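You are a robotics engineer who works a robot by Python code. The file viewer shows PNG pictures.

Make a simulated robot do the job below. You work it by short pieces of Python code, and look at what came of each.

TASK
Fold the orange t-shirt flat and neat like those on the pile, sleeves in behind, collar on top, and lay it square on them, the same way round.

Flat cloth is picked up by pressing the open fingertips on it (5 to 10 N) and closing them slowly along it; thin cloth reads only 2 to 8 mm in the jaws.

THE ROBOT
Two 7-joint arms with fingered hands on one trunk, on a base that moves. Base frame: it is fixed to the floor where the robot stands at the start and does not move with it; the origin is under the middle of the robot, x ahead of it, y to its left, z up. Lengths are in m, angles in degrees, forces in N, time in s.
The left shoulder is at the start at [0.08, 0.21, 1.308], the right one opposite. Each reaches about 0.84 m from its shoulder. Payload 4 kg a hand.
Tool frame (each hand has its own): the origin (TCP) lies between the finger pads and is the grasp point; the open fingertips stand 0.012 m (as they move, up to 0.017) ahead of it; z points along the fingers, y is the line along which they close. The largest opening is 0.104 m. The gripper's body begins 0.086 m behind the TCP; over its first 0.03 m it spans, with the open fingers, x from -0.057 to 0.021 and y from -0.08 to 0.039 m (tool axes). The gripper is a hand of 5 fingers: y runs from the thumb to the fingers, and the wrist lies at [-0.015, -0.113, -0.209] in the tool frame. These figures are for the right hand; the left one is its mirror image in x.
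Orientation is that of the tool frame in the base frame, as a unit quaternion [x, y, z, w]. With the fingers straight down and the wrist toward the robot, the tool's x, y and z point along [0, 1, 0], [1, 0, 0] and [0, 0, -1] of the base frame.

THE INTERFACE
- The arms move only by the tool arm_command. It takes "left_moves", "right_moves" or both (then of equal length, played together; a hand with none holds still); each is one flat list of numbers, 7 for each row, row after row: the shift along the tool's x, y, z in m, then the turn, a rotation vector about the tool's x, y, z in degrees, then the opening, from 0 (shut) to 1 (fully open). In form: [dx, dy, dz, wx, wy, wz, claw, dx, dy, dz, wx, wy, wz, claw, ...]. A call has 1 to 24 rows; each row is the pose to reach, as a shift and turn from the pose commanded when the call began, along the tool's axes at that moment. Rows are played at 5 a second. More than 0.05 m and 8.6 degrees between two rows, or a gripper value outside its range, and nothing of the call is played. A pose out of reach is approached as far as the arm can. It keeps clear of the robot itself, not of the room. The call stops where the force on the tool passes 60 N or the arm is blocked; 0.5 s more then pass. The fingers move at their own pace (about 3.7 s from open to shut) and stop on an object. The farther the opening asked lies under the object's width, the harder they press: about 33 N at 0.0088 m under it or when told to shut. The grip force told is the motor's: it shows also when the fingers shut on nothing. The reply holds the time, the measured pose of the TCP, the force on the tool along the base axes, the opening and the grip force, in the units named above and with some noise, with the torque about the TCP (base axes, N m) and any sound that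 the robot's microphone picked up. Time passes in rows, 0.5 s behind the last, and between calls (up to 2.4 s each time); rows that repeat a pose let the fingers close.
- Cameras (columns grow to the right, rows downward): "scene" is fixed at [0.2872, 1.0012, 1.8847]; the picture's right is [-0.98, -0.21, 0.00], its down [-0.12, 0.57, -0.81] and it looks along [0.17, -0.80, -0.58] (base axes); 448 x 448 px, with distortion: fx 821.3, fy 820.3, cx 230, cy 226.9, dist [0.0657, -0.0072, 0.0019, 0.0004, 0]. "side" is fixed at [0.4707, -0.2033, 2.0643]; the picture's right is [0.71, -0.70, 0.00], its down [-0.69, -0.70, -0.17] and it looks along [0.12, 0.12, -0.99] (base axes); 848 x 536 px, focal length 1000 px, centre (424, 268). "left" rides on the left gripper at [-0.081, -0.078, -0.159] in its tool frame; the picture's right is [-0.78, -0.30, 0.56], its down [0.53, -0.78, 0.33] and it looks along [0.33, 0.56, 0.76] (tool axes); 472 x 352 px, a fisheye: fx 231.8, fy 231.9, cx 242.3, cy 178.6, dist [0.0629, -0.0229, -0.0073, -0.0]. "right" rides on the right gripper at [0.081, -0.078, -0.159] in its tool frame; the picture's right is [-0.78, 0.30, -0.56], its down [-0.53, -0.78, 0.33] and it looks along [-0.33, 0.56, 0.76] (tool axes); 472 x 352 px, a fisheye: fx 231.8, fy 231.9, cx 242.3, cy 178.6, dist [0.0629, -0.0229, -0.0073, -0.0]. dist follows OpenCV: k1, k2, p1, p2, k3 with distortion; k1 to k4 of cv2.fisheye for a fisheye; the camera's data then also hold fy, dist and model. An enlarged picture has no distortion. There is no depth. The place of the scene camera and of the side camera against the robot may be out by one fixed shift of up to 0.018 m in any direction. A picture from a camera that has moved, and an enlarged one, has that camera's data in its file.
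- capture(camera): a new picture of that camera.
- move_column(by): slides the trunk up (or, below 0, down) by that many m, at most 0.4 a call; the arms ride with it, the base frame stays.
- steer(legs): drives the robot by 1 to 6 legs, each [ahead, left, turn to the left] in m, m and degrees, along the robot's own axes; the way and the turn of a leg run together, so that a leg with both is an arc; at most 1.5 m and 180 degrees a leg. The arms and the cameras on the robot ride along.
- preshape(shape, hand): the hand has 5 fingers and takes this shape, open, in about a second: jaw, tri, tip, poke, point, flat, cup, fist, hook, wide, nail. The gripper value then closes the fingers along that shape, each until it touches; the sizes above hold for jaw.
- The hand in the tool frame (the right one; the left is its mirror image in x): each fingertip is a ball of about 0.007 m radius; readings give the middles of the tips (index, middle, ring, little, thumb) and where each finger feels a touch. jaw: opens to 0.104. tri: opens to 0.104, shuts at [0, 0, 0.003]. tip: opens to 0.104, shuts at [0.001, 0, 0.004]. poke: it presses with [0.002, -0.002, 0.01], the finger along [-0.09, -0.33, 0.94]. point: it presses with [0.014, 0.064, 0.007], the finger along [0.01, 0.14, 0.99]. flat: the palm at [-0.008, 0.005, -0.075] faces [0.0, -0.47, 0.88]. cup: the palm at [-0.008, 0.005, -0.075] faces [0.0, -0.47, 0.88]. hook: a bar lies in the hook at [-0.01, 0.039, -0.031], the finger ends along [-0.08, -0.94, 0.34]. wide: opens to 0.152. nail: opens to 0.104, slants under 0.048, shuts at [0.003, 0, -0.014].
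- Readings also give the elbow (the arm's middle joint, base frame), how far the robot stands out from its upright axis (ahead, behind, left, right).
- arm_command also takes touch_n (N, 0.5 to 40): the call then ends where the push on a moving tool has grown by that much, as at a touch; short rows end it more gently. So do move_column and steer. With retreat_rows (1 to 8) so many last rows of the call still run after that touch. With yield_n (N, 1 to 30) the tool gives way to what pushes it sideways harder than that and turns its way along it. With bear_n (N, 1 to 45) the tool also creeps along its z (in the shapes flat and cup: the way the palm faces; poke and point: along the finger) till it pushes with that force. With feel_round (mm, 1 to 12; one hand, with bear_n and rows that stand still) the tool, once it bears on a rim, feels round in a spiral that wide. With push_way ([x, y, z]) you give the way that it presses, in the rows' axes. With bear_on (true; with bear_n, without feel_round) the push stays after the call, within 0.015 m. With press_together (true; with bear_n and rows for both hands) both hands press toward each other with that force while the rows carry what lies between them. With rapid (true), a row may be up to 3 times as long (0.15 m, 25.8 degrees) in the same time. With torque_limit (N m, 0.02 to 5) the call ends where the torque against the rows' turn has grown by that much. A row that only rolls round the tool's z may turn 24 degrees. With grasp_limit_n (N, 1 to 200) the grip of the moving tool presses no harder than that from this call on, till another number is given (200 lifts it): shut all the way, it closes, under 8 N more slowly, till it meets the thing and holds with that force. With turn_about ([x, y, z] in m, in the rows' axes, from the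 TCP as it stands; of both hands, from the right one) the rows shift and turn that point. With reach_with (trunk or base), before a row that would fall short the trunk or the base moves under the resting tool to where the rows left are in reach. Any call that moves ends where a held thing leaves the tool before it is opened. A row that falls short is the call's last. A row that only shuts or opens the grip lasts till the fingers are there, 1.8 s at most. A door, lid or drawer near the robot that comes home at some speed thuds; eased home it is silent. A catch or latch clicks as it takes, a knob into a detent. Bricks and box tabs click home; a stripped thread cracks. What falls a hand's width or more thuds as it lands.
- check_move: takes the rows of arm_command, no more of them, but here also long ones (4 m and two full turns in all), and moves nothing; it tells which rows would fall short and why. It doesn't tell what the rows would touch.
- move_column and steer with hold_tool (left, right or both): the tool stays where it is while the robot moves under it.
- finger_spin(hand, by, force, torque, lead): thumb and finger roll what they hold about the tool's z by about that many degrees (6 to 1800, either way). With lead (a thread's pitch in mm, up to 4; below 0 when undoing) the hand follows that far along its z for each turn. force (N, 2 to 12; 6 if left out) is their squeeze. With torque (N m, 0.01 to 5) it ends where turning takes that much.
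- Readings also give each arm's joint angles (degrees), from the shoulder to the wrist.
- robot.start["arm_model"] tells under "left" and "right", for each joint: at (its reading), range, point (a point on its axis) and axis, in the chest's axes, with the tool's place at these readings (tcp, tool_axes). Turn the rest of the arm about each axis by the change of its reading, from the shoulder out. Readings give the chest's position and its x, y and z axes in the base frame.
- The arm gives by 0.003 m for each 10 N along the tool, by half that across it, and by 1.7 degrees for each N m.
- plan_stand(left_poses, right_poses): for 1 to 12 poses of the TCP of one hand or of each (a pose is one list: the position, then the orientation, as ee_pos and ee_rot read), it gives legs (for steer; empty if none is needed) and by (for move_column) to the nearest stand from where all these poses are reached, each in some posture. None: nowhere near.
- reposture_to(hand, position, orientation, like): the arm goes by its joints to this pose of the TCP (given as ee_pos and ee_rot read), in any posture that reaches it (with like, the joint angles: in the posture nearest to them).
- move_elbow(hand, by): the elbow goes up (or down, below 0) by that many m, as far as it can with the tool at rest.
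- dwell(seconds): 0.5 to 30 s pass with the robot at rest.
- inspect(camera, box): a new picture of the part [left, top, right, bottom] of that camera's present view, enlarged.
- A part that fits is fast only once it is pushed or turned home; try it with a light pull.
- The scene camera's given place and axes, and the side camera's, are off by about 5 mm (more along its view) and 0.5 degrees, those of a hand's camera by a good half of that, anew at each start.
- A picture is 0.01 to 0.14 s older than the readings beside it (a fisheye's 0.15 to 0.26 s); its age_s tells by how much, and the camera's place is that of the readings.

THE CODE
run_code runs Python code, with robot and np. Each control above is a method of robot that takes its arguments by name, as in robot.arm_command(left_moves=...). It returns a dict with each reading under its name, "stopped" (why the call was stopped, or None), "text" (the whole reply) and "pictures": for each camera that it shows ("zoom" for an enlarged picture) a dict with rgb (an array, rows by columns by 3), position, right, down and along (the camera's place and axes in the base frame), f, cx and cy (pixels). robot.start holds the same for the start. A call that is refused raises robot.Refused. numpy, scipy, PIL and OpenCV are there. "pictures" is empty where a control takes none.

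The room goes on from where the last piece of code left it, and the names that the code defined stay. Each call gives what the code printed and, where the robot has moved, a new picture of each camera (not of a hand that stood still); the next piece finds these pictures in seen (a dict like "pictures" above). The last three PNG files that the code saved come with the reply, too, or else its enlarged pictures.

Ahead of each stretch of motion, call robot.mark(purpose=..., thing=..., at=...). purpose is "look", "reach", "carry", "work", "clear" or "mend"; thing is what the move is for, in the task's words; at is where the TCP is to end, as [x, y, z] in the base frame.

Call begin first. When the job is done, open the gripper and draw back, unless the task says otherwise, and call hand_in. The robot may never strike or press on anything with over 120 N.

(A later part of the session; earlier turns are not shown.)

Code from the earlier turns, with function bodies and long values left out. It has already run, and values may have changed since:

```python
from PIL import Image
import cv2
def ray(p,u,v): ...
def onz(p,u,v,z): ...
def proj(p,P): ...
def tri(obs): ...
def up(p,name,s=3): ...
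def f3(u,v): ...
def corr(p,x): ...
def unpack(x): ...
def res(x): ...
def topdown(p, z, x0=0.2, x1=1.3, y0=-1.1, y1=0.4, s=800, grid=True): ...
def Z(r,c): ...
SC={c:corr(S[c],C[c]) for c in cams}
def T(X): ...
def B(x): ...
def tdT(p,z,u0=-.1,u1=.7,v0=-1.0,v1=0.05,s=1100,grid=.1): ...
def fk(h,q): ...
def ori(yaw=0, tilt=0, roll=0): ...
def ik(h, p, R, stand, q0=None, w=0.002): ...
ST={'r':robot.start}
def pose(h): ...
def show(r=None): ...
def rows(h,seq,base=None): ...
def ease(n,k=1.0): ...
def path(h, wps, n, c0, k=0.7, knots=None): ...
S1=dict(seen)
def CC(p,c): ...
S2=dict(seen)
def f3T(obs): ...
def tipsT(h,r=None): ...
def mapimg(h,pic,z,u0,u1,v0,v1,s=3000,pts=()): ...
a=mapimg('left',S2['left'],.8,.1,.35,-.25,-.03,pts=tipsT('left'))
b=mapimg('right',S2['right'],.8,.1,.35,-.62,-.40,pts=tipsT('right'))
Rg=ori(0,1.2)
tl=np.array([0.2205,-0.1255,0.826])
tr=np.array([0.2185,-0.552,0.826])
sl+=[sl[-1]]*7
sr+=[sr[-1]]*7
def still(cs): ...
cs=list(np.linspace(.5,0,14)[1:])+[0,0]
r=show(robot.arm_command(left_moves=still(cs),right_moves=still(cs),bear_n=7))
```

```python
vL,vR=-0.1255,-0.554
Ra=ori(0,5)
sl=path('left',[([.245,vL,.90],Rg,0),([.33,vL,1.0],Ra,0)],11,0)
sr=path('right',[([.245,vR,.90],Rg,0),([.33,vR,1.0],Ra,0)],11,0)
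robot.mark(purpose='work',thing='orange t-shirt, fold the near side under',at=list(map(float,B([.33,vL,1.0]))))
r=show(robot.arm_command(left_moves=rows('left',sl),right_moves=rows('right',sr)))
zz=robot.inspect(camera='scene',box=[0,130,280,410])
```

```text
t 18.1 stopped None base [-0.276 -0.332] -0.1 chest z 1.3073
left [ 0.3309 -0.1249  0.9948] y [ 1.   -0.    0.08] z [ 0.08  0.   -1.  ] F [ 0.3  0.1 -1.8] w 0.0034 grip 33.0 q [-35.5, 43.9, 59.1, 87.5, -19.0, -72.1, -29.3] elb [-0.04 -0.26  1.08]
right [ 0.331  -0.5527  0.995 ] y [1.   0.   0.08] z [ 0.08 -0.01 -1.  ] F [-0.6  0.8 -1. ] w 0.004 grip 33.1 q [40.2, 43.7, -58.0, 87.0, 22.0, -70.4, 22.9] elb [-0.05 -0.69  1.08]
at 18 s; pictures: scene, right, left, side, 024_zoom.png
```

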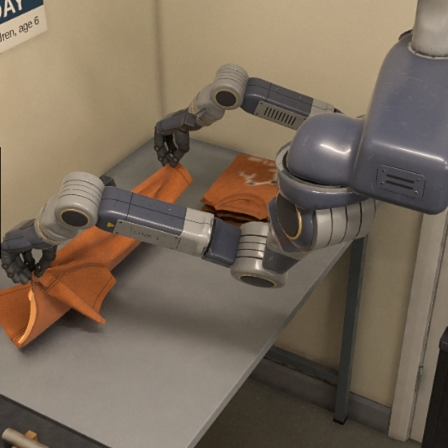

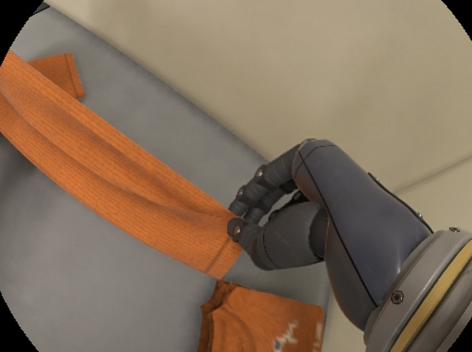

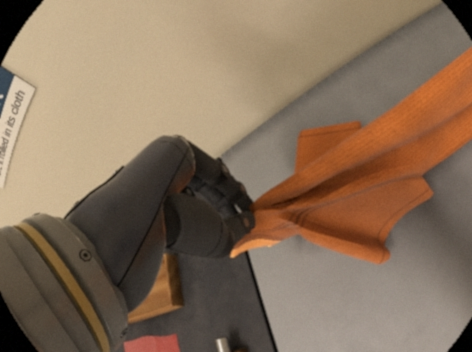

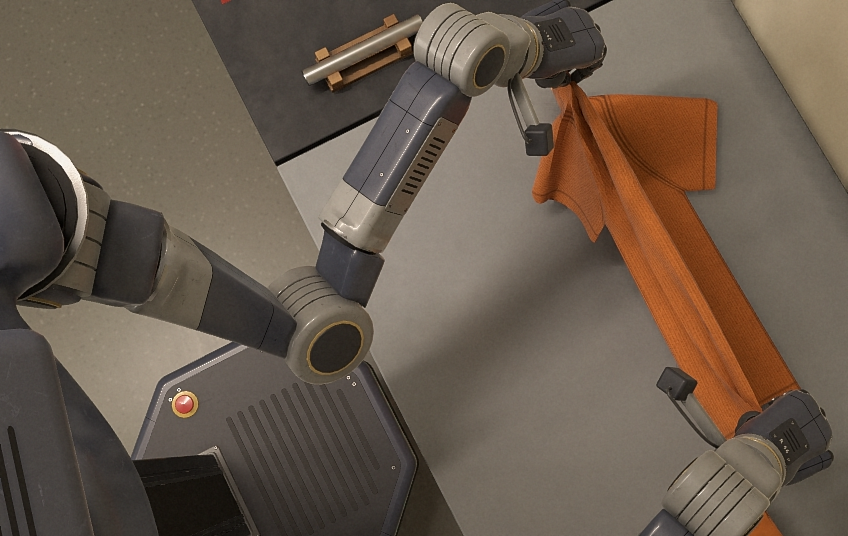

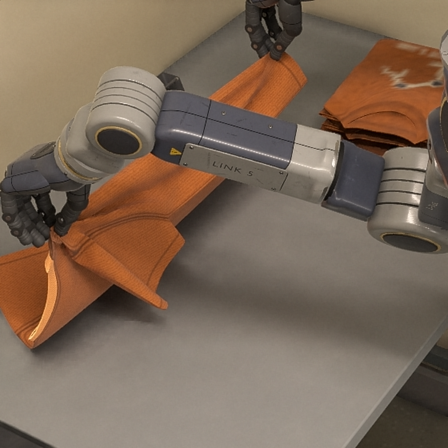

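```python
S3=dict(seen)
zs3=Z(zz,'scene')
print('sleeve top tip',f3T([(zs3,166,307),(CC(S3['side'],'side'),535,202),(CC(S3['left'],'left'),385,262)]))
print('sleeve bot tip',f3T([(zs3,185,240),(CC(S3['side'],'side'),595,242),(CC(S3['left'],'left'),433,195)]))
print('hem corner',f3T([(zs3,307,81),(CC(S3['right'],'right'),221,280)]))
z1=robot.inspect(camera='scene',box=[0,240,130,370])
z2_=robot.inspect(camera='left',box=[220,110,450,290])
z3=robot.inspect(camera='side',box=[500,60,760,260])
```

```text
sleeve top tip (array([ 0.2683, -0.205 ,  0.8417]), [0.0015, 0.0025, 0.0024])
sleeve bot tip (array([ 0.301 , -0.2897,  0.8709]), [0.0004, 0.0026, 0.0029])
hem corner (array([ 0.2969, -0.5774,  0.9456]), [0.0046, 0.0046])
at 19 s; pictures: 026_zoom.png, 027_zoom.png, 028_zoom.png
```

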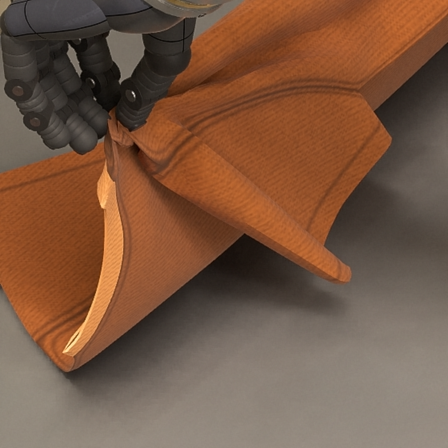

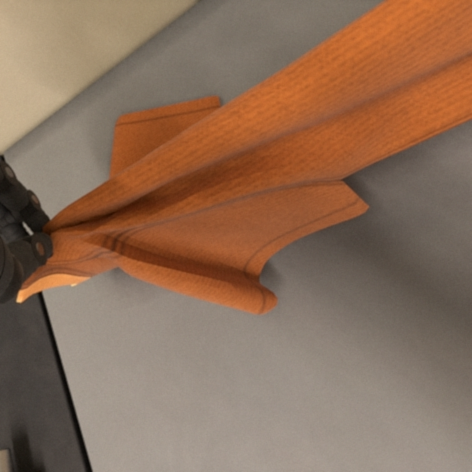

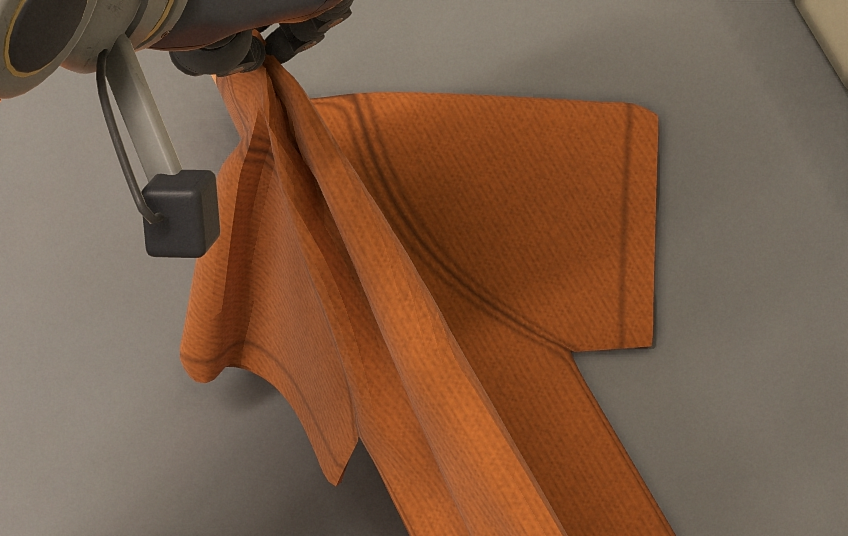

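```python
sl=path('left',[([.315,vL,.972],ori(0,22),0),([.255,vL,.935],ori(0,30),0)],9,0,knots=[0,.5,1],k=.4)
sr=path('right',[([.315,vR-.001,.972],ori(0,22),0),([.255,vR-.001,.935],ori(0,30),0)],9,0,knots=[0,.5,1],k=.4)
print(robot.check_move(left_moves=rows('left',sl),right_moves=rows('right',sr))['text'])
robot.mark(purpose='work',thing='orange t-shirt, fold the near side under',at=list(map(float,B([.255,vL,.935]))))
r=show(robot.arm_command(left_moves=rows('left',sl),right_moves=rows('right',sr)))
zz=robot.inspect(camera='scene',box=[0,240,160,400])
z2_=robot.inspect(camera='left',box=[220,110,450,290])
```

```text
every row is in reach
left fingertips at the last pose, as now bent (base frame): [[0.8, 0.0, 0.937], [0.802, 0.017, 0.937], [0.801, 0.034, 0.937], [0.801, 0.049, 0.948], [0.788, 0.008, 0.934]]
right fingertips at the last pose, as now bent (base frame): [[0.678, -0.399, 0.938], [0.67, -0.414, 0.937], [0.659, -0.428, 0.937], [0.651, -0.443, 0.948], [0.662, -0.399, 0.934]]
t 21.0 stopped None base [-0.275 -0.332] -0.1 chest z 1.3074
left [ 0.2546 -0.1253  0.9353] y [0.87 0.   0.5 ] z [ 0.5  -0.   -0.87] F [ 3.2 -0.2 -2.5] w 0.0032 grip 32.9 q [-67.2, -15.0, 58.6, 101.9, -7.8, -28.8, 22.4] elb [-0.24 -0.05  1.02]
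right [ 0.2541 -0.5539  0.9357] y [ 0.87 -0.    0.5 ] z [ 0.5   0.   -0.87] F [-0.7  0.6  1.1] w 0.0027 grip 32.7 q [75.6, -13.5, -59.1, 101.6, 20.7, -32.9, -35.2] elb [-0.23 -0.47  1.02]
at 22 s; pictures: scene, right, left, side, 031_zoom.png, 032_zoom.png
```

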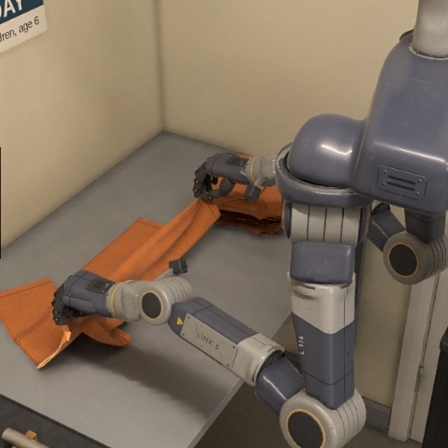

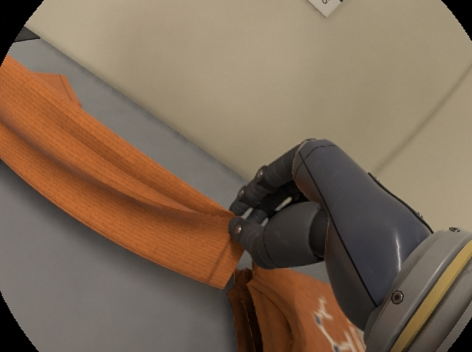

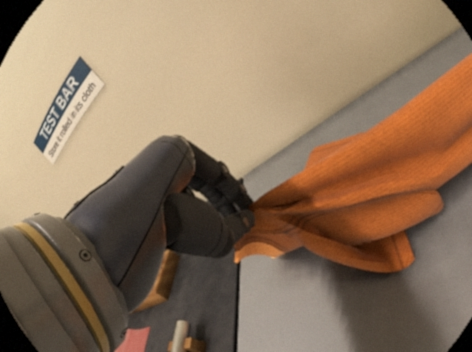

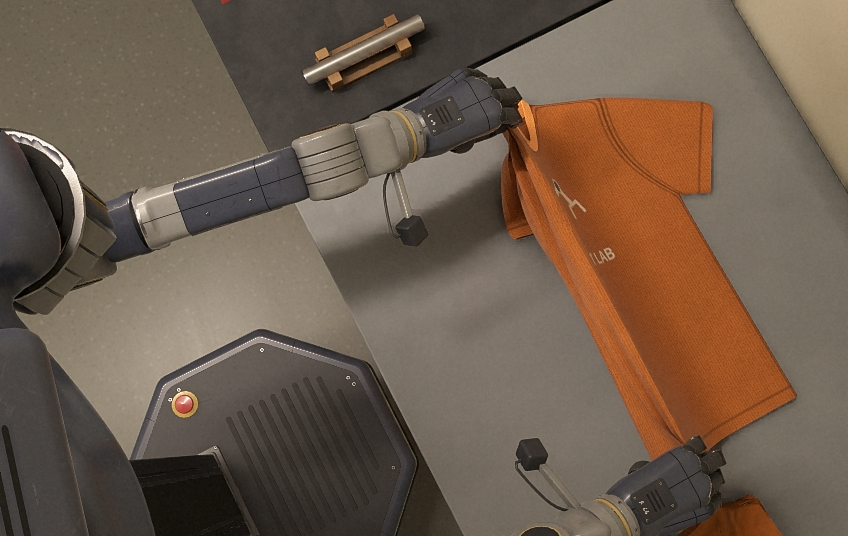

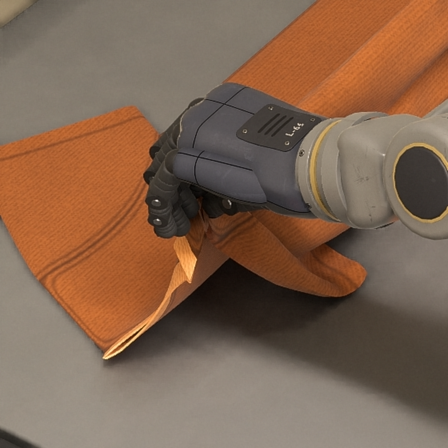

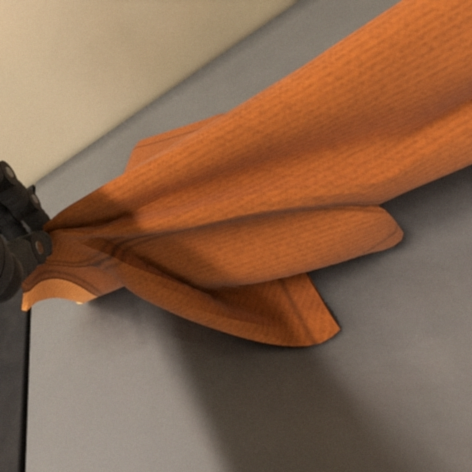

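```python
S4=dict(seen)
zl=CC(z2_['pictures']['zoom'],'left') if False else z2_['pictures']['zoom']
print('tip',f3T([(Z(zz,'scene'),364,272),(CC(S4['side'],'side'),511,238),(zl,340,330)]))
for n,uv in dict(tip=(340,330),a=(305,272),b=(290,346),c=(402,238),d=(200,322)).items():print(n,T(onz(zl,*uv,.805)).round(3))
z3=robot.inspect(camera='side',box=[470,90,670,270])
z1=robot.inspect(camera='scene',box=[65,290,145,370])
z4_=robot.inspect(camera='right',box=[0,30,260,300])
```

```text
tip (array([ 0.2281, -0.2299,  0.8025]), [0.0022, 0.002, 0.0027])
tip [ 0.227 -0.232  0.805]
a [ 0.266 -0.239  0.805]
b [ 0.228 -0.206  0.805]
c [ 0.262 -0.29   0.805]
d [ 0.262 -0.167  0.805]
at 22 s; pictures: 034_zoom.png, 035_zoom.png, 036_zoom.png
```

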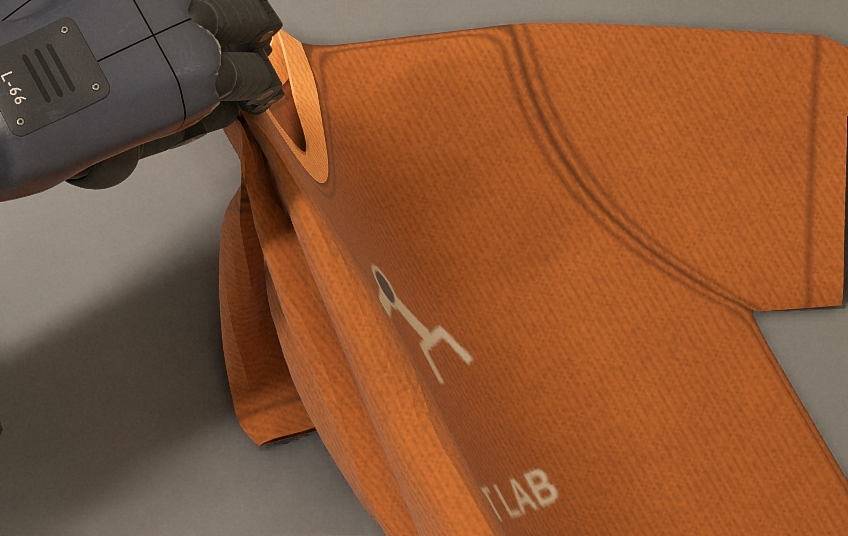

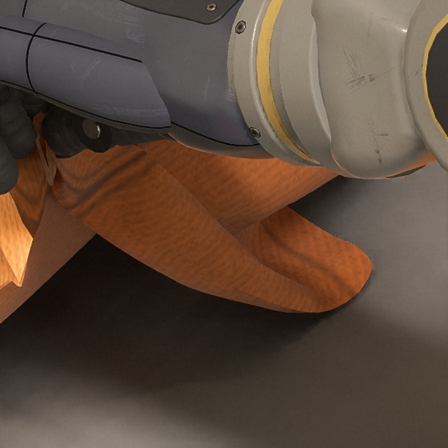

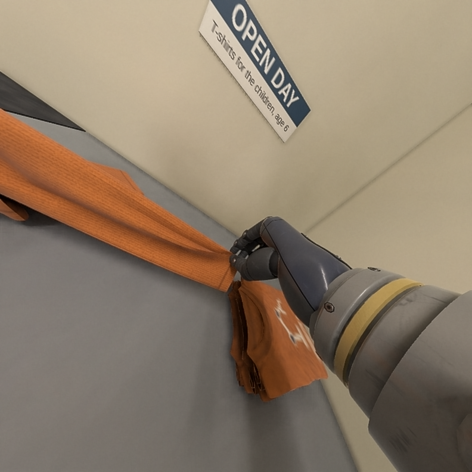

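```python
sl=path('left',[([.175,vL,.945],ori(0,27),0)],6,0,k=.4)
sr=path('right',[([.175,vR-.001,.945],ori(0,27),0)],6,0,k=.4)
robot.mark(purpose='work',thing='orange t-shirt, fold the near side under',at=list(map(float,B([.175,vL,.945]))))
r=show(robot.arm_command(left_moves=rows('left',sl),right_moves=rows('right',sr)))
zz=robot.inspect(camera='scene',box=[20,260,170,410])
z2_=robot.inspect(camera='left',box=[220,110,450,290])
```

```text
t 23.4 stopped None base [-0.276 -0.332] -0.1 chest z 1.3072
left [ 0.1753 -0.1254  0.9436] y [0.89 0.   0.46] z [ 0.46 -0.01 -0.89] F [ 4.  -1.1 -2.4] w 0.0032 grip 33.0 q [-50.6, -29.6, 35.8, 115.7, -16.3, -32.5, 37.8] elb [-0.3  -0.01  1.05]
right [ 0.1754 -0.5552  0.9441] y [ 0.89 -0.    0.46] z [ 0.46 -0.01 -0.89] F [-1.  -0.  -0.2] w 0.0027 grip 32.7 q [63.7, -28.8, -36.2, 115.3, 29.9, -40.7, -53.6] elb [-0.27 -0.41  1.05]
at 24 s; pictures: scene, right, left, side, 038_zoom.png, 039_zoom.png
```

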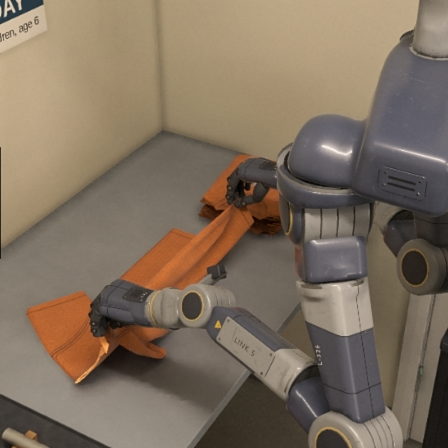

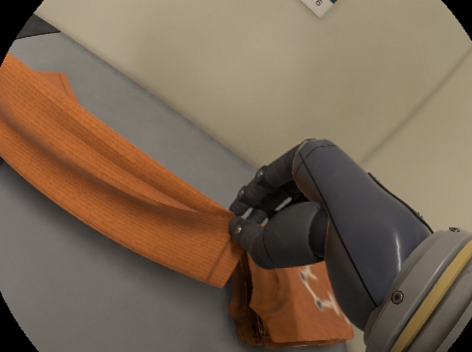

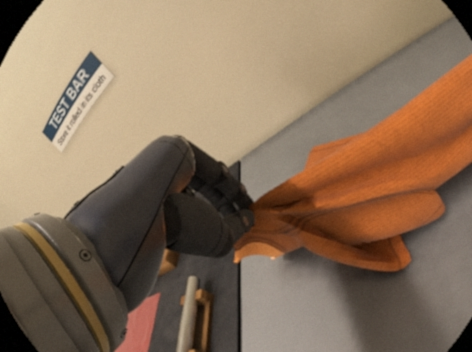

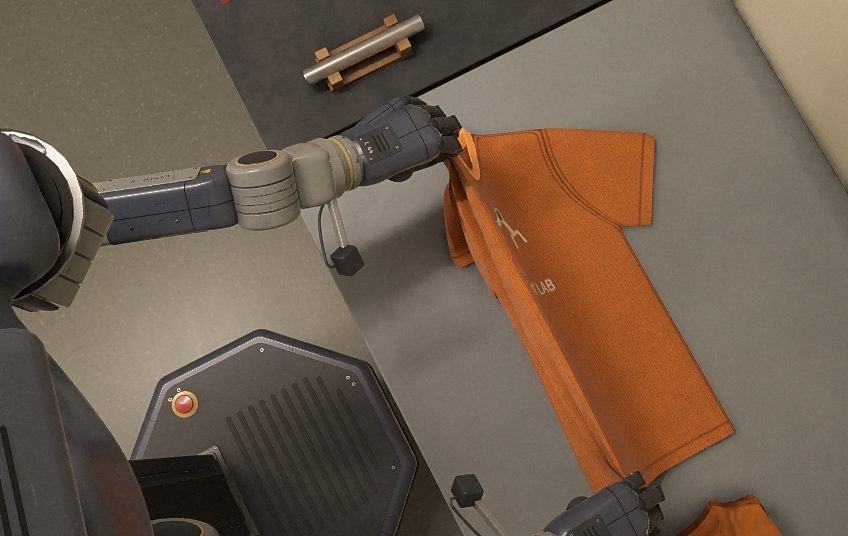

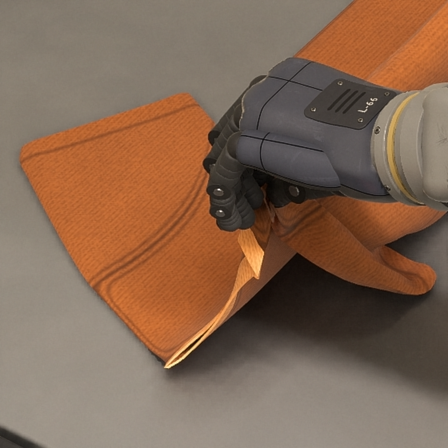

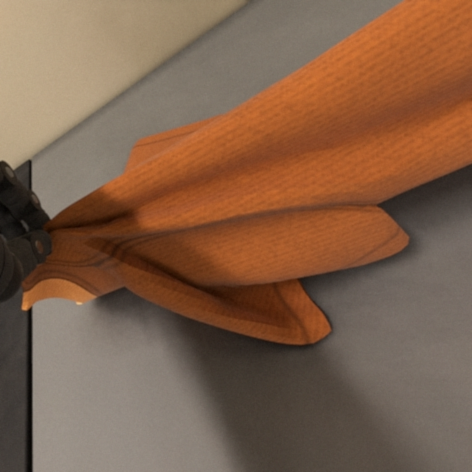

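```python
a=robot.inspect(camera='left',box=[205,175,305,275]);b=robot.inspect(camera='right',box=[185,185,285,295])
for st in [(-.276,-.332,0,1.307)]:
  for h,v in(('left',vL),('right',vR)):
    q=ST['r'][h+'_joint angles']
    for u,z,al in [(.19,1.02,22),(.2,1.11,20),(.22,1.0,5),(.33,.9,-10),(.37,.82,-15)]:
        q,e,el=ik(h,[u,v,z],ori(0,al),st,q);print(h,u,z,al,q.round(0),round(e,4),el.round(2))
```

```text
left 0.19 1.02 22 [-52.  -9.  51. 124.   2. -59.   6.] 0.0 [-0.25 -0.08  1.01]
left 0.2 1.11 20 [-37.  21.  45. 129.  -3. -87. -15.] 0.0 [-0.13 -0.19  1.02]
left 0.22 1.0 5 [-37.  18.  46. 111.  -5. -82. -13.] 0.0 [-0.14 -0.18  1.02]
left 0.33 0.9 -10 [-20.  41.  39.  64. -18. -71. -16.] 0.0 [-0.03 -0.2   1.07]
left 0.37 0.82 -15 [ -8.  52.  36.  28. -24. -54. -10.] 0.0 [ 0.02 -0.16  1.11]
right 0.19 1.02 22 [ 64.  -9. -52. 124.   8. -61. -17.] 0.0 [-0.24 -0.49  1.01]
right 0.2 1.11 20 [ 48.  21. -46. 128.  12. -85.  10.] 0.0 [-0.14 -0.62  1.02]
right 0.22 1.0 5 [ 47.  19. -48. 111.  11. -81.   8.] 0.0 [-0.15 -0.61  1.02]
right 0.33 0.9 -10 [ 26.  42. -43.  64.  22. -70.  12.] 0.0 [-0.03 -0.64  1.07]
right 0.37 0.82 -15 [ 13.  52. -39.  27.  29. -53.   6.] 0.0 [ 0.02 -0.6   1.11]
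at 24 s; pictures: 041_zoom.png, 042_zoom.png
```

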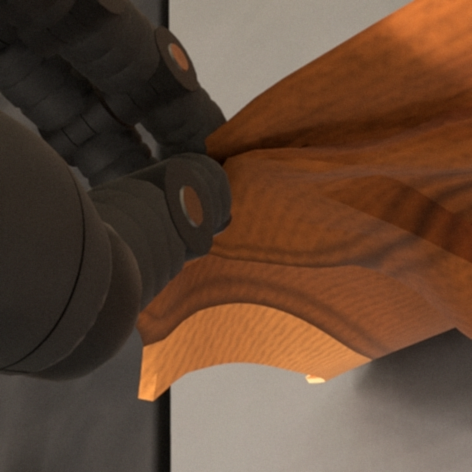

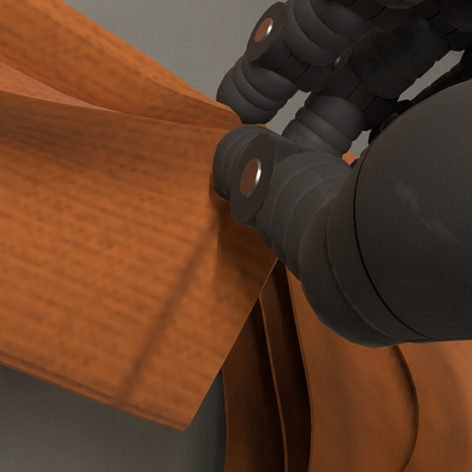

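```python
sl=path('left',[([.20,vL,1.125],ori(0,20),0)],9,0)
sr=path('right',[([.20,vR-.001,1.125],ori(0,20),0)],9,0)
print(robot.check_move(left_moves=rows('left',sl),right_moves=rows('right',sr))['text'])
robot.mark(purpose='work',thing='orange t-shirt, turn it face down with the first side folded in',at=list(map(float,B([.20,vL,1.125]))))
r=show(robot.arm_command(left_moves=rows('left',sl),right_moves=rows('right',sr)))
a=robot.inspect(camera='left',box=[205,175,305,275]);b=robot.inspect(camera='right',box=[185,185,285,295])
```

```text
every row is in reach
left fingertips at the last pose, as now bent (base frame): [[0.748, 0.015, 1.125], [0.749, 0.031, 1.126], [0.748, 0.048, 1.127], [0.75, 0.063, 1.139], [0.736, 0.021, 1.126]]
right fingertips at the last pose, as now bent (base frame): [[0.626, -0.386, 1.125], [0.617, -0.402, 1.125], [0.607, -0.414, 1.126], [0.601, -0.428, 1.138], [0.61, -0.385, 1.124]]
t 26.4 stopped None base [-0.276 -0.332] -0.1 chest z 1.3075
left [ 0.1997 -0.1274  1.126 ] y [ 0.94 -0.    0.34] z [ 0.34  0.01 -0.94] F [ 3.   0.8 -3.9] w 0.0032 grip 32.5 q [-50.6, 33.8, 62.3, 131.0, -10.7, -90.1, -28.9] elb [-0.11 -0.26  1.05]
right [ 0.1997 -0.5559  1.125 ] y [0.94 0.   0.34] z [ 0.34  0.   -0.94] F [ 0.5  1.3 -0.2] w 0.0027 grip 33.2 q [58.9, 32.8, -59.9, 130.1, 18.0, -86.7, 21.3] elb [-0.13 -0.69  1.05]
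at 27 s; pictures: scene, right, left, side, 045_zoom.png, 046_zoom.png
```

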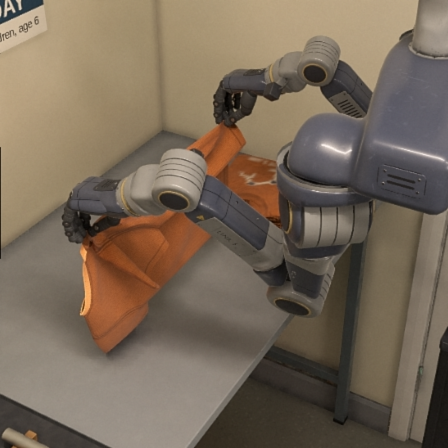

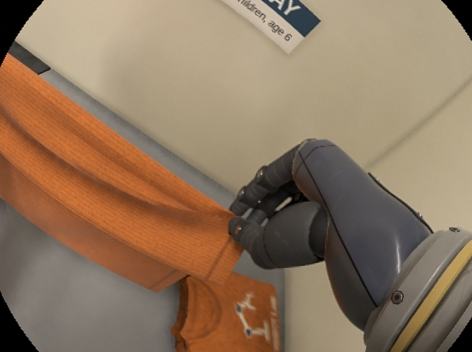

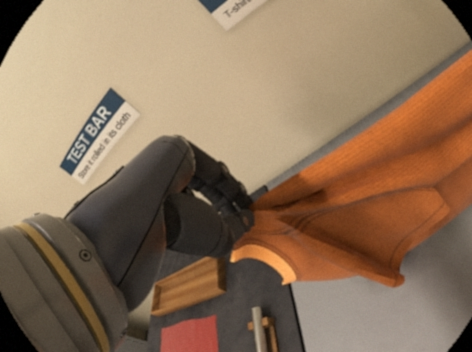

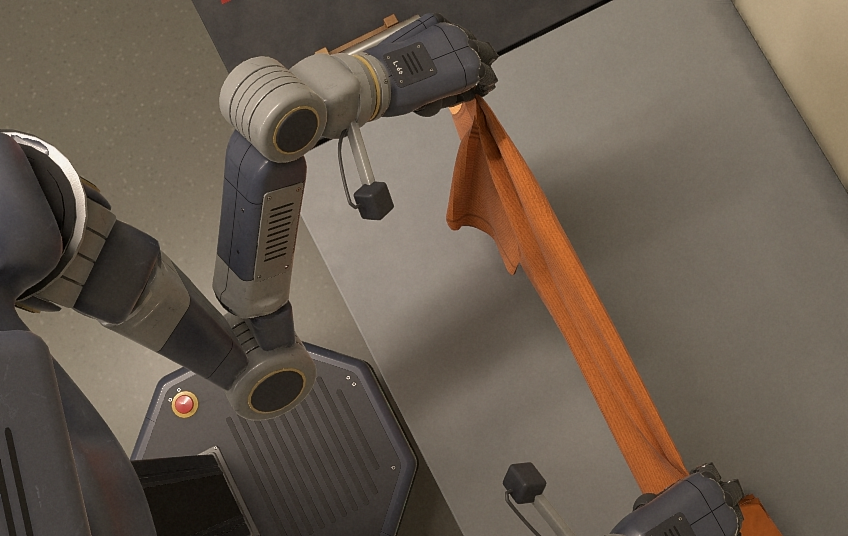

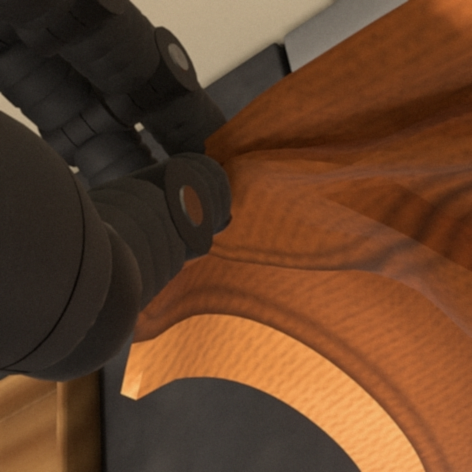

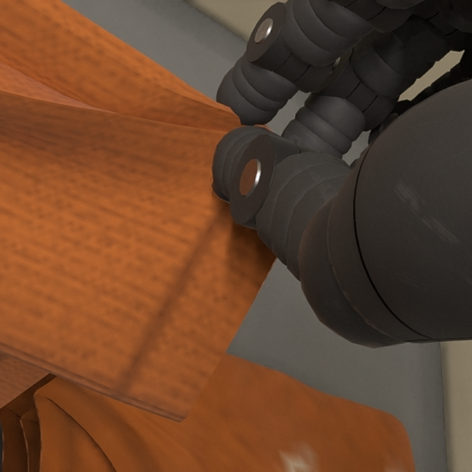

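```python
robot.mark(purpose='work',thing='orange t-shirt, turn it face down with the first side folded in',at=list(map(float,B([-.085,vL,1.125]))))
r=show(robot.steer(legs=[[-0.285,0,0]]))
a=robot.inspect(camera='scene',box=[150,230,370,448])
```

```text
t 30.0 stopped None base [-0.559 -0.336] -0.4 chest z 1.3075
left [-0.0867 -0.1254  1.1259] y [ 0.94 -0.    0.34] z [ 0.34  0.01 -0.94] F [ 2.5  1.1 -3.2] w 0.0032 grip 33.2 q [-50.7, 33.7, 62.4, 130.9, -10.6, -90.0, -28.8] elb [-0.39 -0.26  1.05]
right [-0.0861 -0.5539  1.1249] y [0.94 0.   0.34] z [ 0.34  0.01 -0.94] F [-0.2 -0.3 -1. ] w 0.0027 grip 32.7 q [58.9, 32.7, -60.0, 130.1, 18.0, -86.5, 21.3] elb [-0.42 -0.68  1.05]
at 30 s; pictures: scene, right, left, side, 049_zoom.png
```

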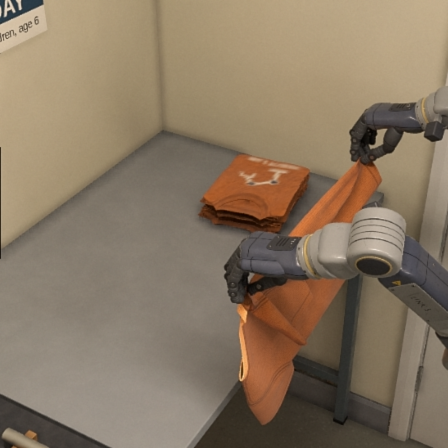

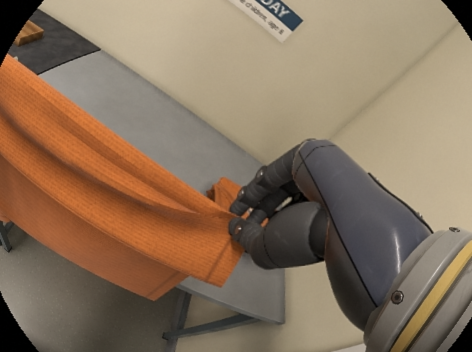

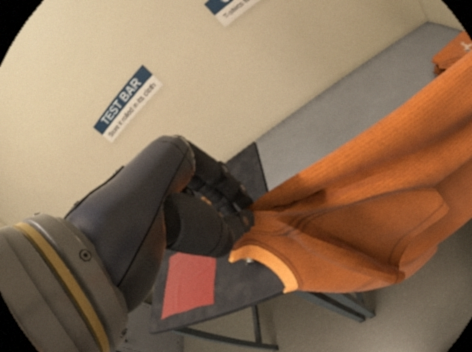

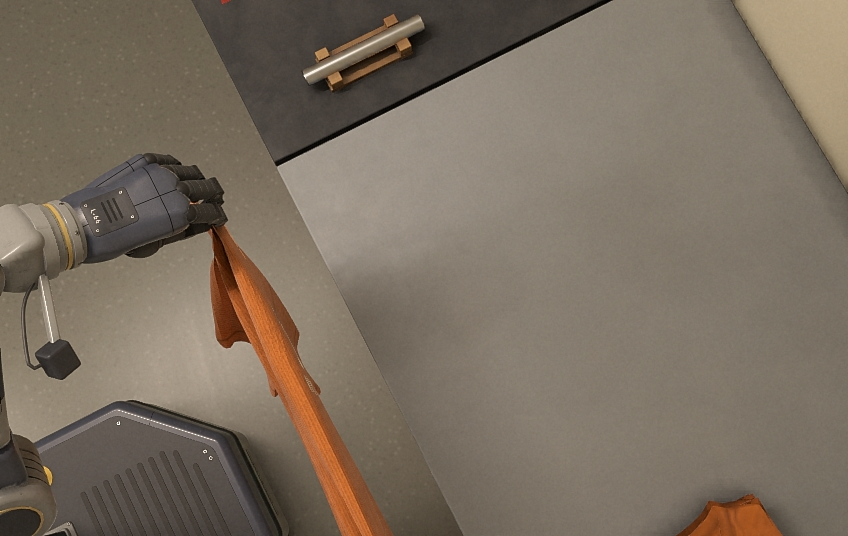

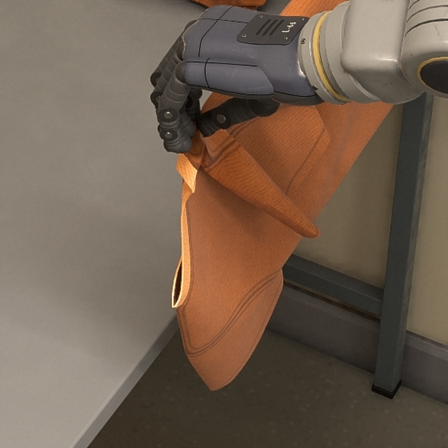

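```python
sl=path('left',[([-.07,vL,1.0],ori(0,12),0),([-.02,vL,.915],ori(0,0),0),([.06,vL,.885],ori(0,-12),0)],15,0,k=.6)
sr=path('right',[([-.07,vR-.002,1.0],ori(0,12),0),([-.02,vR-.002,.915],ori(0,0),0),([.06,vR-.002,.885],ori(0,-12),0)],15,0,k=.6)
print(robot.check_move(left_moves=rows('left',sl),right_moves=rows('right',sr))['text'])
robot.mark(purpose='work',thing='orange t-shirt, turn it face down with the first side folded in',at=list(map(float,B([.06,vL,.885]))))
r=show(robot.arm_command(left_moves=rows('left',sl),right_moves=rows('right',sr)))
a=robot.inspect(camera='scene',box=[110,230,330,448])
```

```text
every row is in reach
left fingertips at the last pose, as now bent (base frame): [[0.613, 0.058, 0.877], [0.615, 0.074, 0.88], [0.615, 0.091, 0.884], [0.624, 0.104, 0.895], [0.603, 0.064, 0.885]]
right fingertips at the last pose, as now bent (base frame): [[0.49, -0.345, 0.877], [0.482, -0.361, 0.88], [0.473, -0.373, 0.884], [0.473, -0.39, 0.896], [0.476, -0.345, 0.885]]
t 36.8 stopped None base [-0.559 -0.336] -0.4 chest z 1.3073
left [ 0.0601 -0.125   0.8849] y [ 0.98  0.   -0.21] z [-0.21  0.   -0.98] F [ 2.9 -0.8 -1.5] w 0.003 grip 33.4 q [-24.5, 49.0, 58.0, 57.9, -30.2, -66.0, -23.2] elb [-0.29 -0.23  1.1 ]
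right [ 0.0598 -0.556   0.8854] y [ 0.98 -0.   -0.21] z [-0.21  0.   -0.98] F [-2.2  0.4  0.3] w 0.0011 grip 32.9 q [28.9, 49.2, -57.1, 57.1, 32.3, -65.4, 17.4] elb [-0.3  -0.66  1.1 ]
at 37 s; pictures: scene, right, left, side, 053_zoom.png
```

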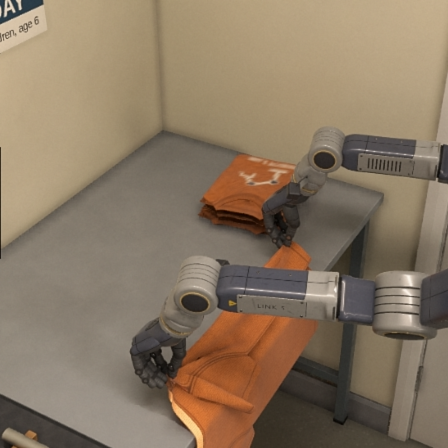

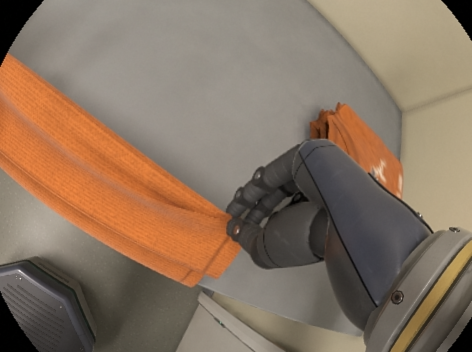

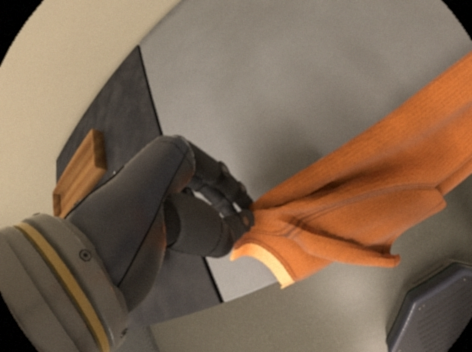

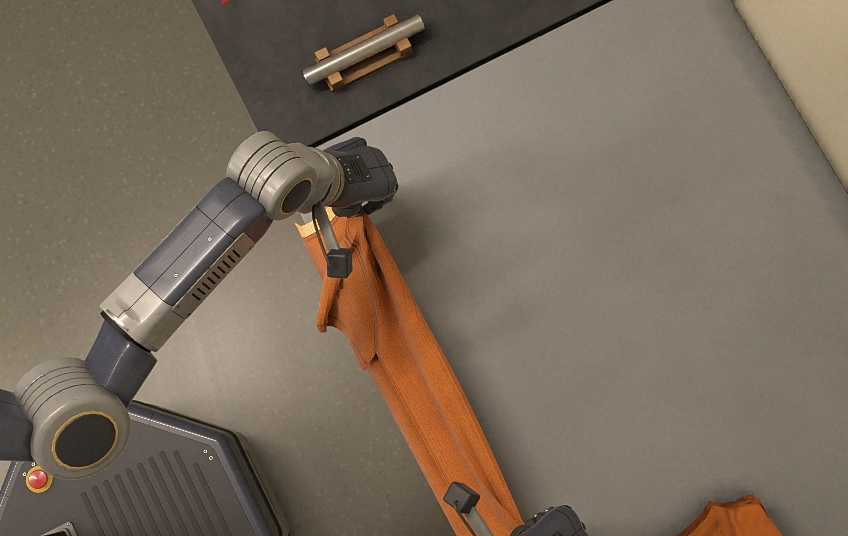

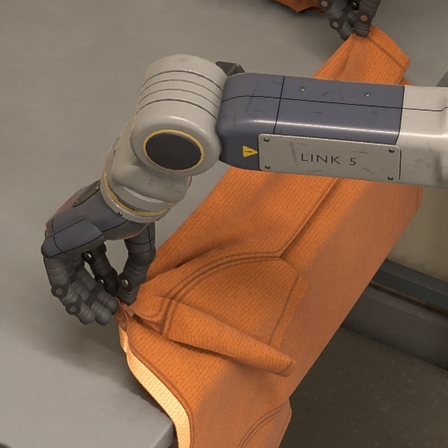

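```python
print(r['text'])
a=robot.inspect(camera='left',box=[205,175,305,275]);b=robot.inspect(camera='right',box=[185,185,285,295])
```

```text
time: 36.8
left_ee_pos: [0.6039, 0.066, 0.8849]
left_ee_rot: [0.799, 0.592, -0.061, -0.085]
left_wrist_force: [2.5, -1.6, -1.5]
left_ft_torque: [0.06, 0.51, 0.02]
left_gripper_width: 0.003
left_finger_force: 33.4
left_shape: jaw
left_fingertips: [[-0.0051, 0.0131, 0.0048], [0.0111, 0.0081, 0.0031], [0.0274, 0.0036, 0.0001], [0.0424, 0.0069, -0.0124], [-0.0021, 0.0001, -0.0004]]
left_joint angles: [-24.5, 49.0, 58.0, 57.9, -30.2, -66.0, -23.2]
left_elbow: [0.242, 0.066, 1.102]
right_ee_pos: [0.4776, -0.3461, 0.8854]
right_ee_rot: [0.799, 0.591, -0.062, -0.086]
right_wrist_force: [-2.0, 1.0, 0.3]
right_ft_torque: [0.06, -0.27, 0.0]
right_gripper_width: 0.0011
right_finger_force: 32.9
right_shape: jaw
right_fingertips: [[0.0067, 0.011, 0.0051], [-0.0111, 0.0081, 0.0038], [-0.0269, 0.0019, 0.0004], [-0.0431, 0.0052, -0.0113], [0.0025, -0.0033, 0.001]]
right_joint angles: [28.9, 49.2, -57.1, 57.1, 32.3, -65.4, 17.4]
right_elbow: [0.106, -0.346, 1.103]
left joints allow a turn about the tool's z of: [60.0, -80.0]
right joints allow a turn about the tool's z of: [80.0, -60.0]
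trunk travel left (down, up): [-0.683, 0.157]
robot x, y, heading: [-0.0501, 0.0452, -17.4]
stands out: [0.68, 0.27, 0.3, 0.4]
chest position: [-0.0455, 0.0461, 1.3073]
chest axes: [[0.9552, -0.2961, -0.0029], [0.2961, 0.9552, 0.0006], [0.0026, -0.0015, 1.0]]
at 38 s; pictures: 055_zoom.png, 056_zoom.png
```

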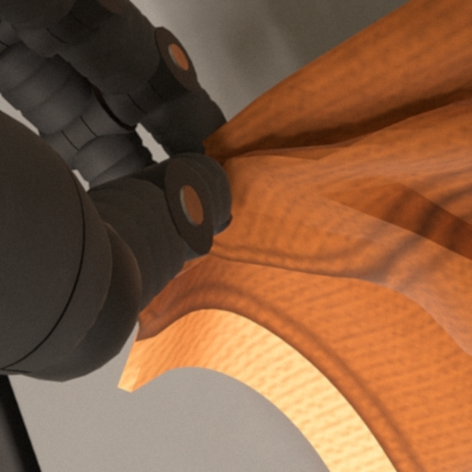

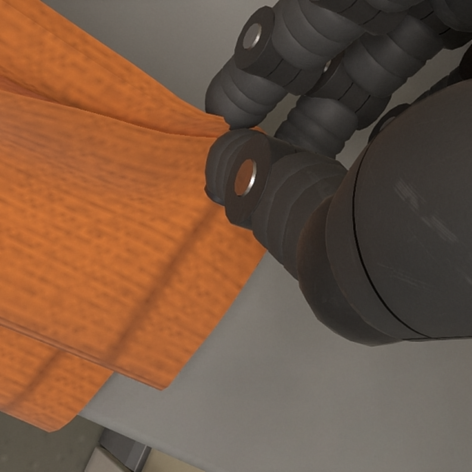

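```python
robot.mark(purpose='work',thing='orange t-shirt, turn it face down with the first side folded in',at=list(map(float,B([.40,vL,.885]))))
r=show(robot.steer(legs=[[0.34,0.002,0.3]]))
a=robot.inspect(camera='scene',box=[0,190,240,430])
```

```text
t 40.3 stopped None base [-0.228 -0.329] -0.3 chest z 1.3073
left [ 0.3883 -0.127   0.8854] y [ 0.98 -0.   -0.21] z [-0.21  0.   -0.98] F [ 4.9  1.1 -3. ] w 0.003 grip 32.9 q [-24.6, 48.8, 58.0, 58.1, -30.1, -66.1, -23.3] elb [ 0.04 -0.23  1.1 ]
right [ 0.3869 -0.558   0.8858] y [ 0.98 -0.   -0.21] z [-0.21  0.   -0.98] F [ 2.  -0.  -1.4] w 0.0011 grip 32.9 q [29.0, 49.1, -57.2, 57.3, 32.2, -65.4, 17.5] elb [ 0.03 -0.67  1.1 ]
at 41 s; pictures: scene, right, left, side, 058_zoom.png
```

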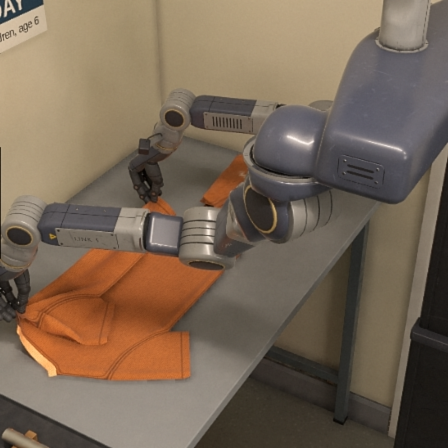

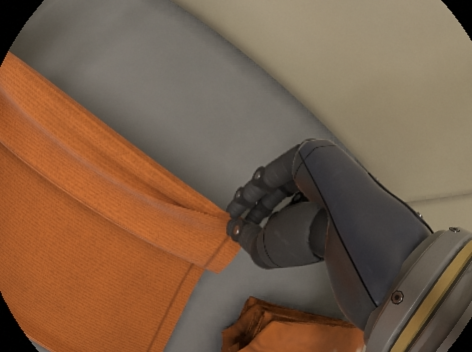

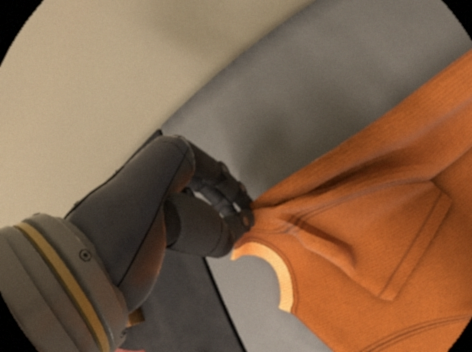

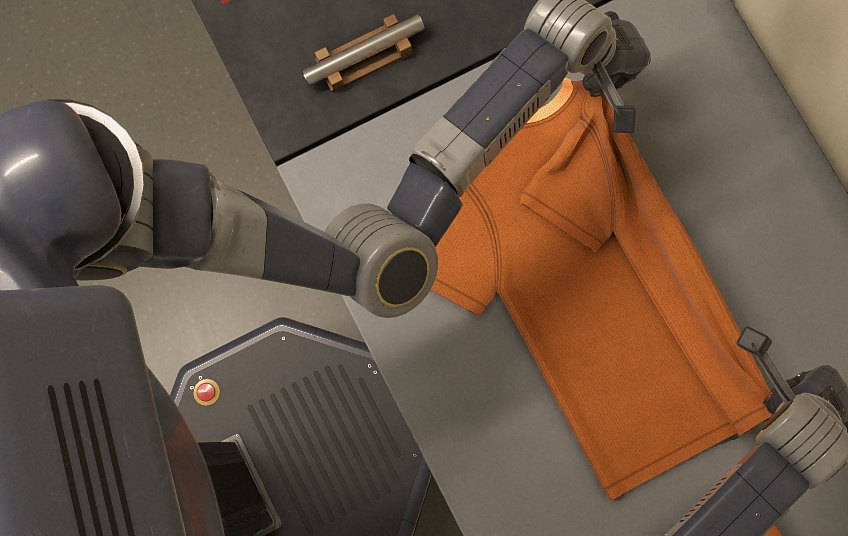

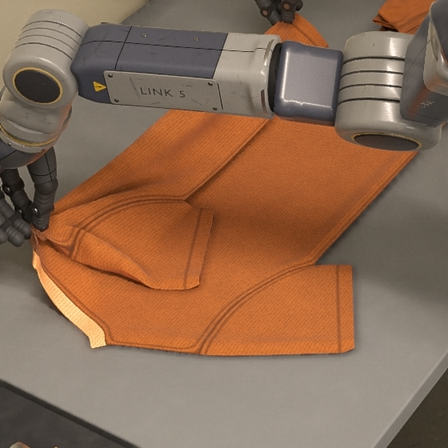

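```python
Re=ori(0,-15)
def lay(h,v):
    s=path(h,[([.412,v,.85],ori(0,-14),0),([.428,v,.821],Re,0)],6,0,k=.6)
    for i,c in enumerate([.06,.12,.18,.24]):
        s.append((np.array([.428+c*.052,v,.821+c*.016]),Re,c))
    s+= [(np.array([.443,v,.836]),Re,.30),(np.array([.443,v,.858]),ori(0,-13),.36),(np.array([.43,v,.885]),ori(0,-10),.42),(np.array([.41,v,.905]),ori(0,-7),.46)]
    return s
sl=lay('left',-.127);sr=lay('right',-.557)
print(robot.check_move(left_moves=rows('left',sl),right_moves=rows('right',sr))['text'])
robot.mark(purpose='work',thing='orange t-shirt, lay the first fold down and let go',at=list(map(float,B([.41,-.127,.905]))))
r=show(robot.arm_command(left_moves=rows('left',sl),right_moves=rows('right',sr)))
a=robot.inspect(camera='scene',box=[0,190,240,430])
Image.fromarray(tdT(CC(seen['side'] if False else r['pictures']['side'],'side'),.803,0,.55,-.65,0,1600,.05)).save('a.png')
```

```text
every row is in reach
left fingertips at the last pose, as now bent (base frame): [[0.949, -0.047, 0.898], [0.95, -0.03, 0.9], [0.951, -0.013, 0.904], [0.958, 0.0, 0.915], [0.938, -0.04, 0.904]]
right fingertips at the last pose, as now bent (base frame): [[0.825, -0.446, 0.898], [0.817, -0.462, 0.899], [0.808, -0.476, 0.904], [0.807, -0.492, 0.916], [0.811, -0.447, 0.904]]
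t 44.6 stopped None base [-0.228 -0.329] -0.3 chest z 1.3076
left [ 0.4106 -0.1273  0.9047] y [ 0.99  0.   -0.12] z [-0.12  0.   -0.99] F [ 2.1 -1.9 -1.7] w 0.0449 grip 0.1 q [-24.9, 50.0, 58.0, 59.3, -28.6, -63.3, -24.3] elb [ 0.05 -0.23  1.11]
right [ 0.4112 -0.5567  0.9041] y [ 0.99 -0.   -0.12] z [-0.12  0.   -0.99] F [-0.7  0.5 -1. ] w 0.0454 grip 0.0 q [28.8, 50.2, -57.1, 58.1, 31.0, -61.9, 18.7] elb [ 0.04 -0.67  1.11]
Traceback (most recent call last):
  File "code26", line 14, in <module>
    Image.fromarray(tdT(CC(seen['side'] if False else r['pictures']['side'],'side'),.803,0,.55,-.65,0,1600,.05)).save('a.png')
                                                      ~~~~~~~~~~~~~^^^^^^^^
KeyError: 'side'
at 45 s; pictures: scene, right, left, side, 062_zoom.png
```

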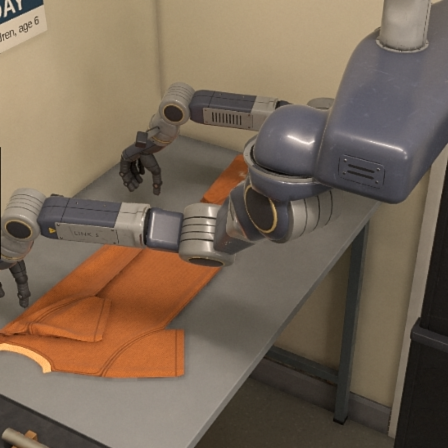

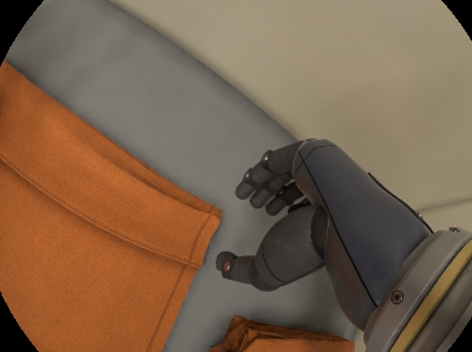

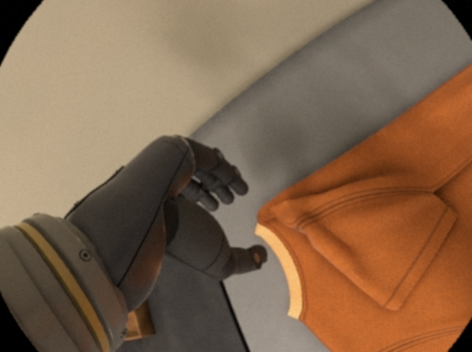

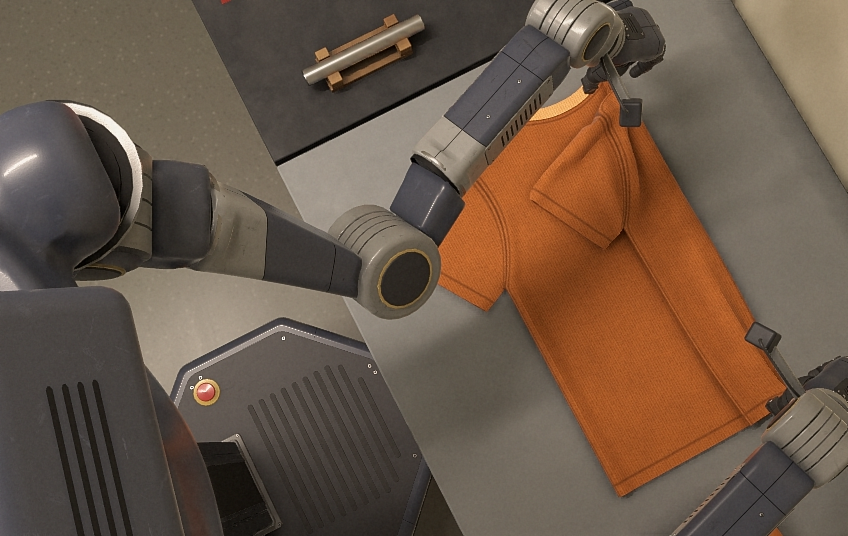

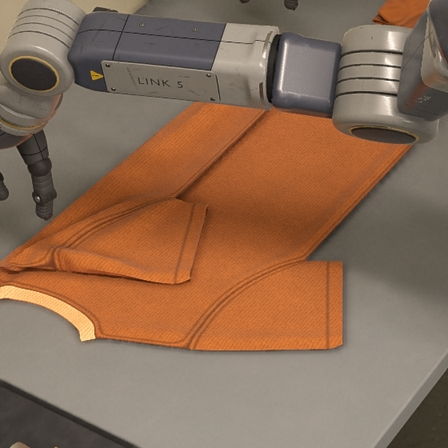

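```python
S5=dict(seen)
Image.fromarray(tdT(CC(seen['side'],'side'),.803,0,.55,-.65,0,1600,.05)).save('a.png')
zl=robot.inspect(camera='left',box=[240,140,472,352])['pictures']['zoom'];zr=robot.inspect(camera='right',box=[100,140,260,300])['pictures']['zoom']
Image.fromarray(np.hstack([tdT(zl,.805,.2,.5,-.3,-.03,2800,.05),tdT(zr,.805,.2,.5,-.62,-.42,2800,.05)])).save('b.png')
zc=robot.inspect(camera='scene',box=[0,280,120,400])['pictures']['zoom']
Image.fromarray(np.hstack([cv2.resize(x['rgb'],(600,560)) for x in (zl,zr,zc)])).save('c.png')
```

```text
at 45 s; pictures: a.png, b.png, c.png
```

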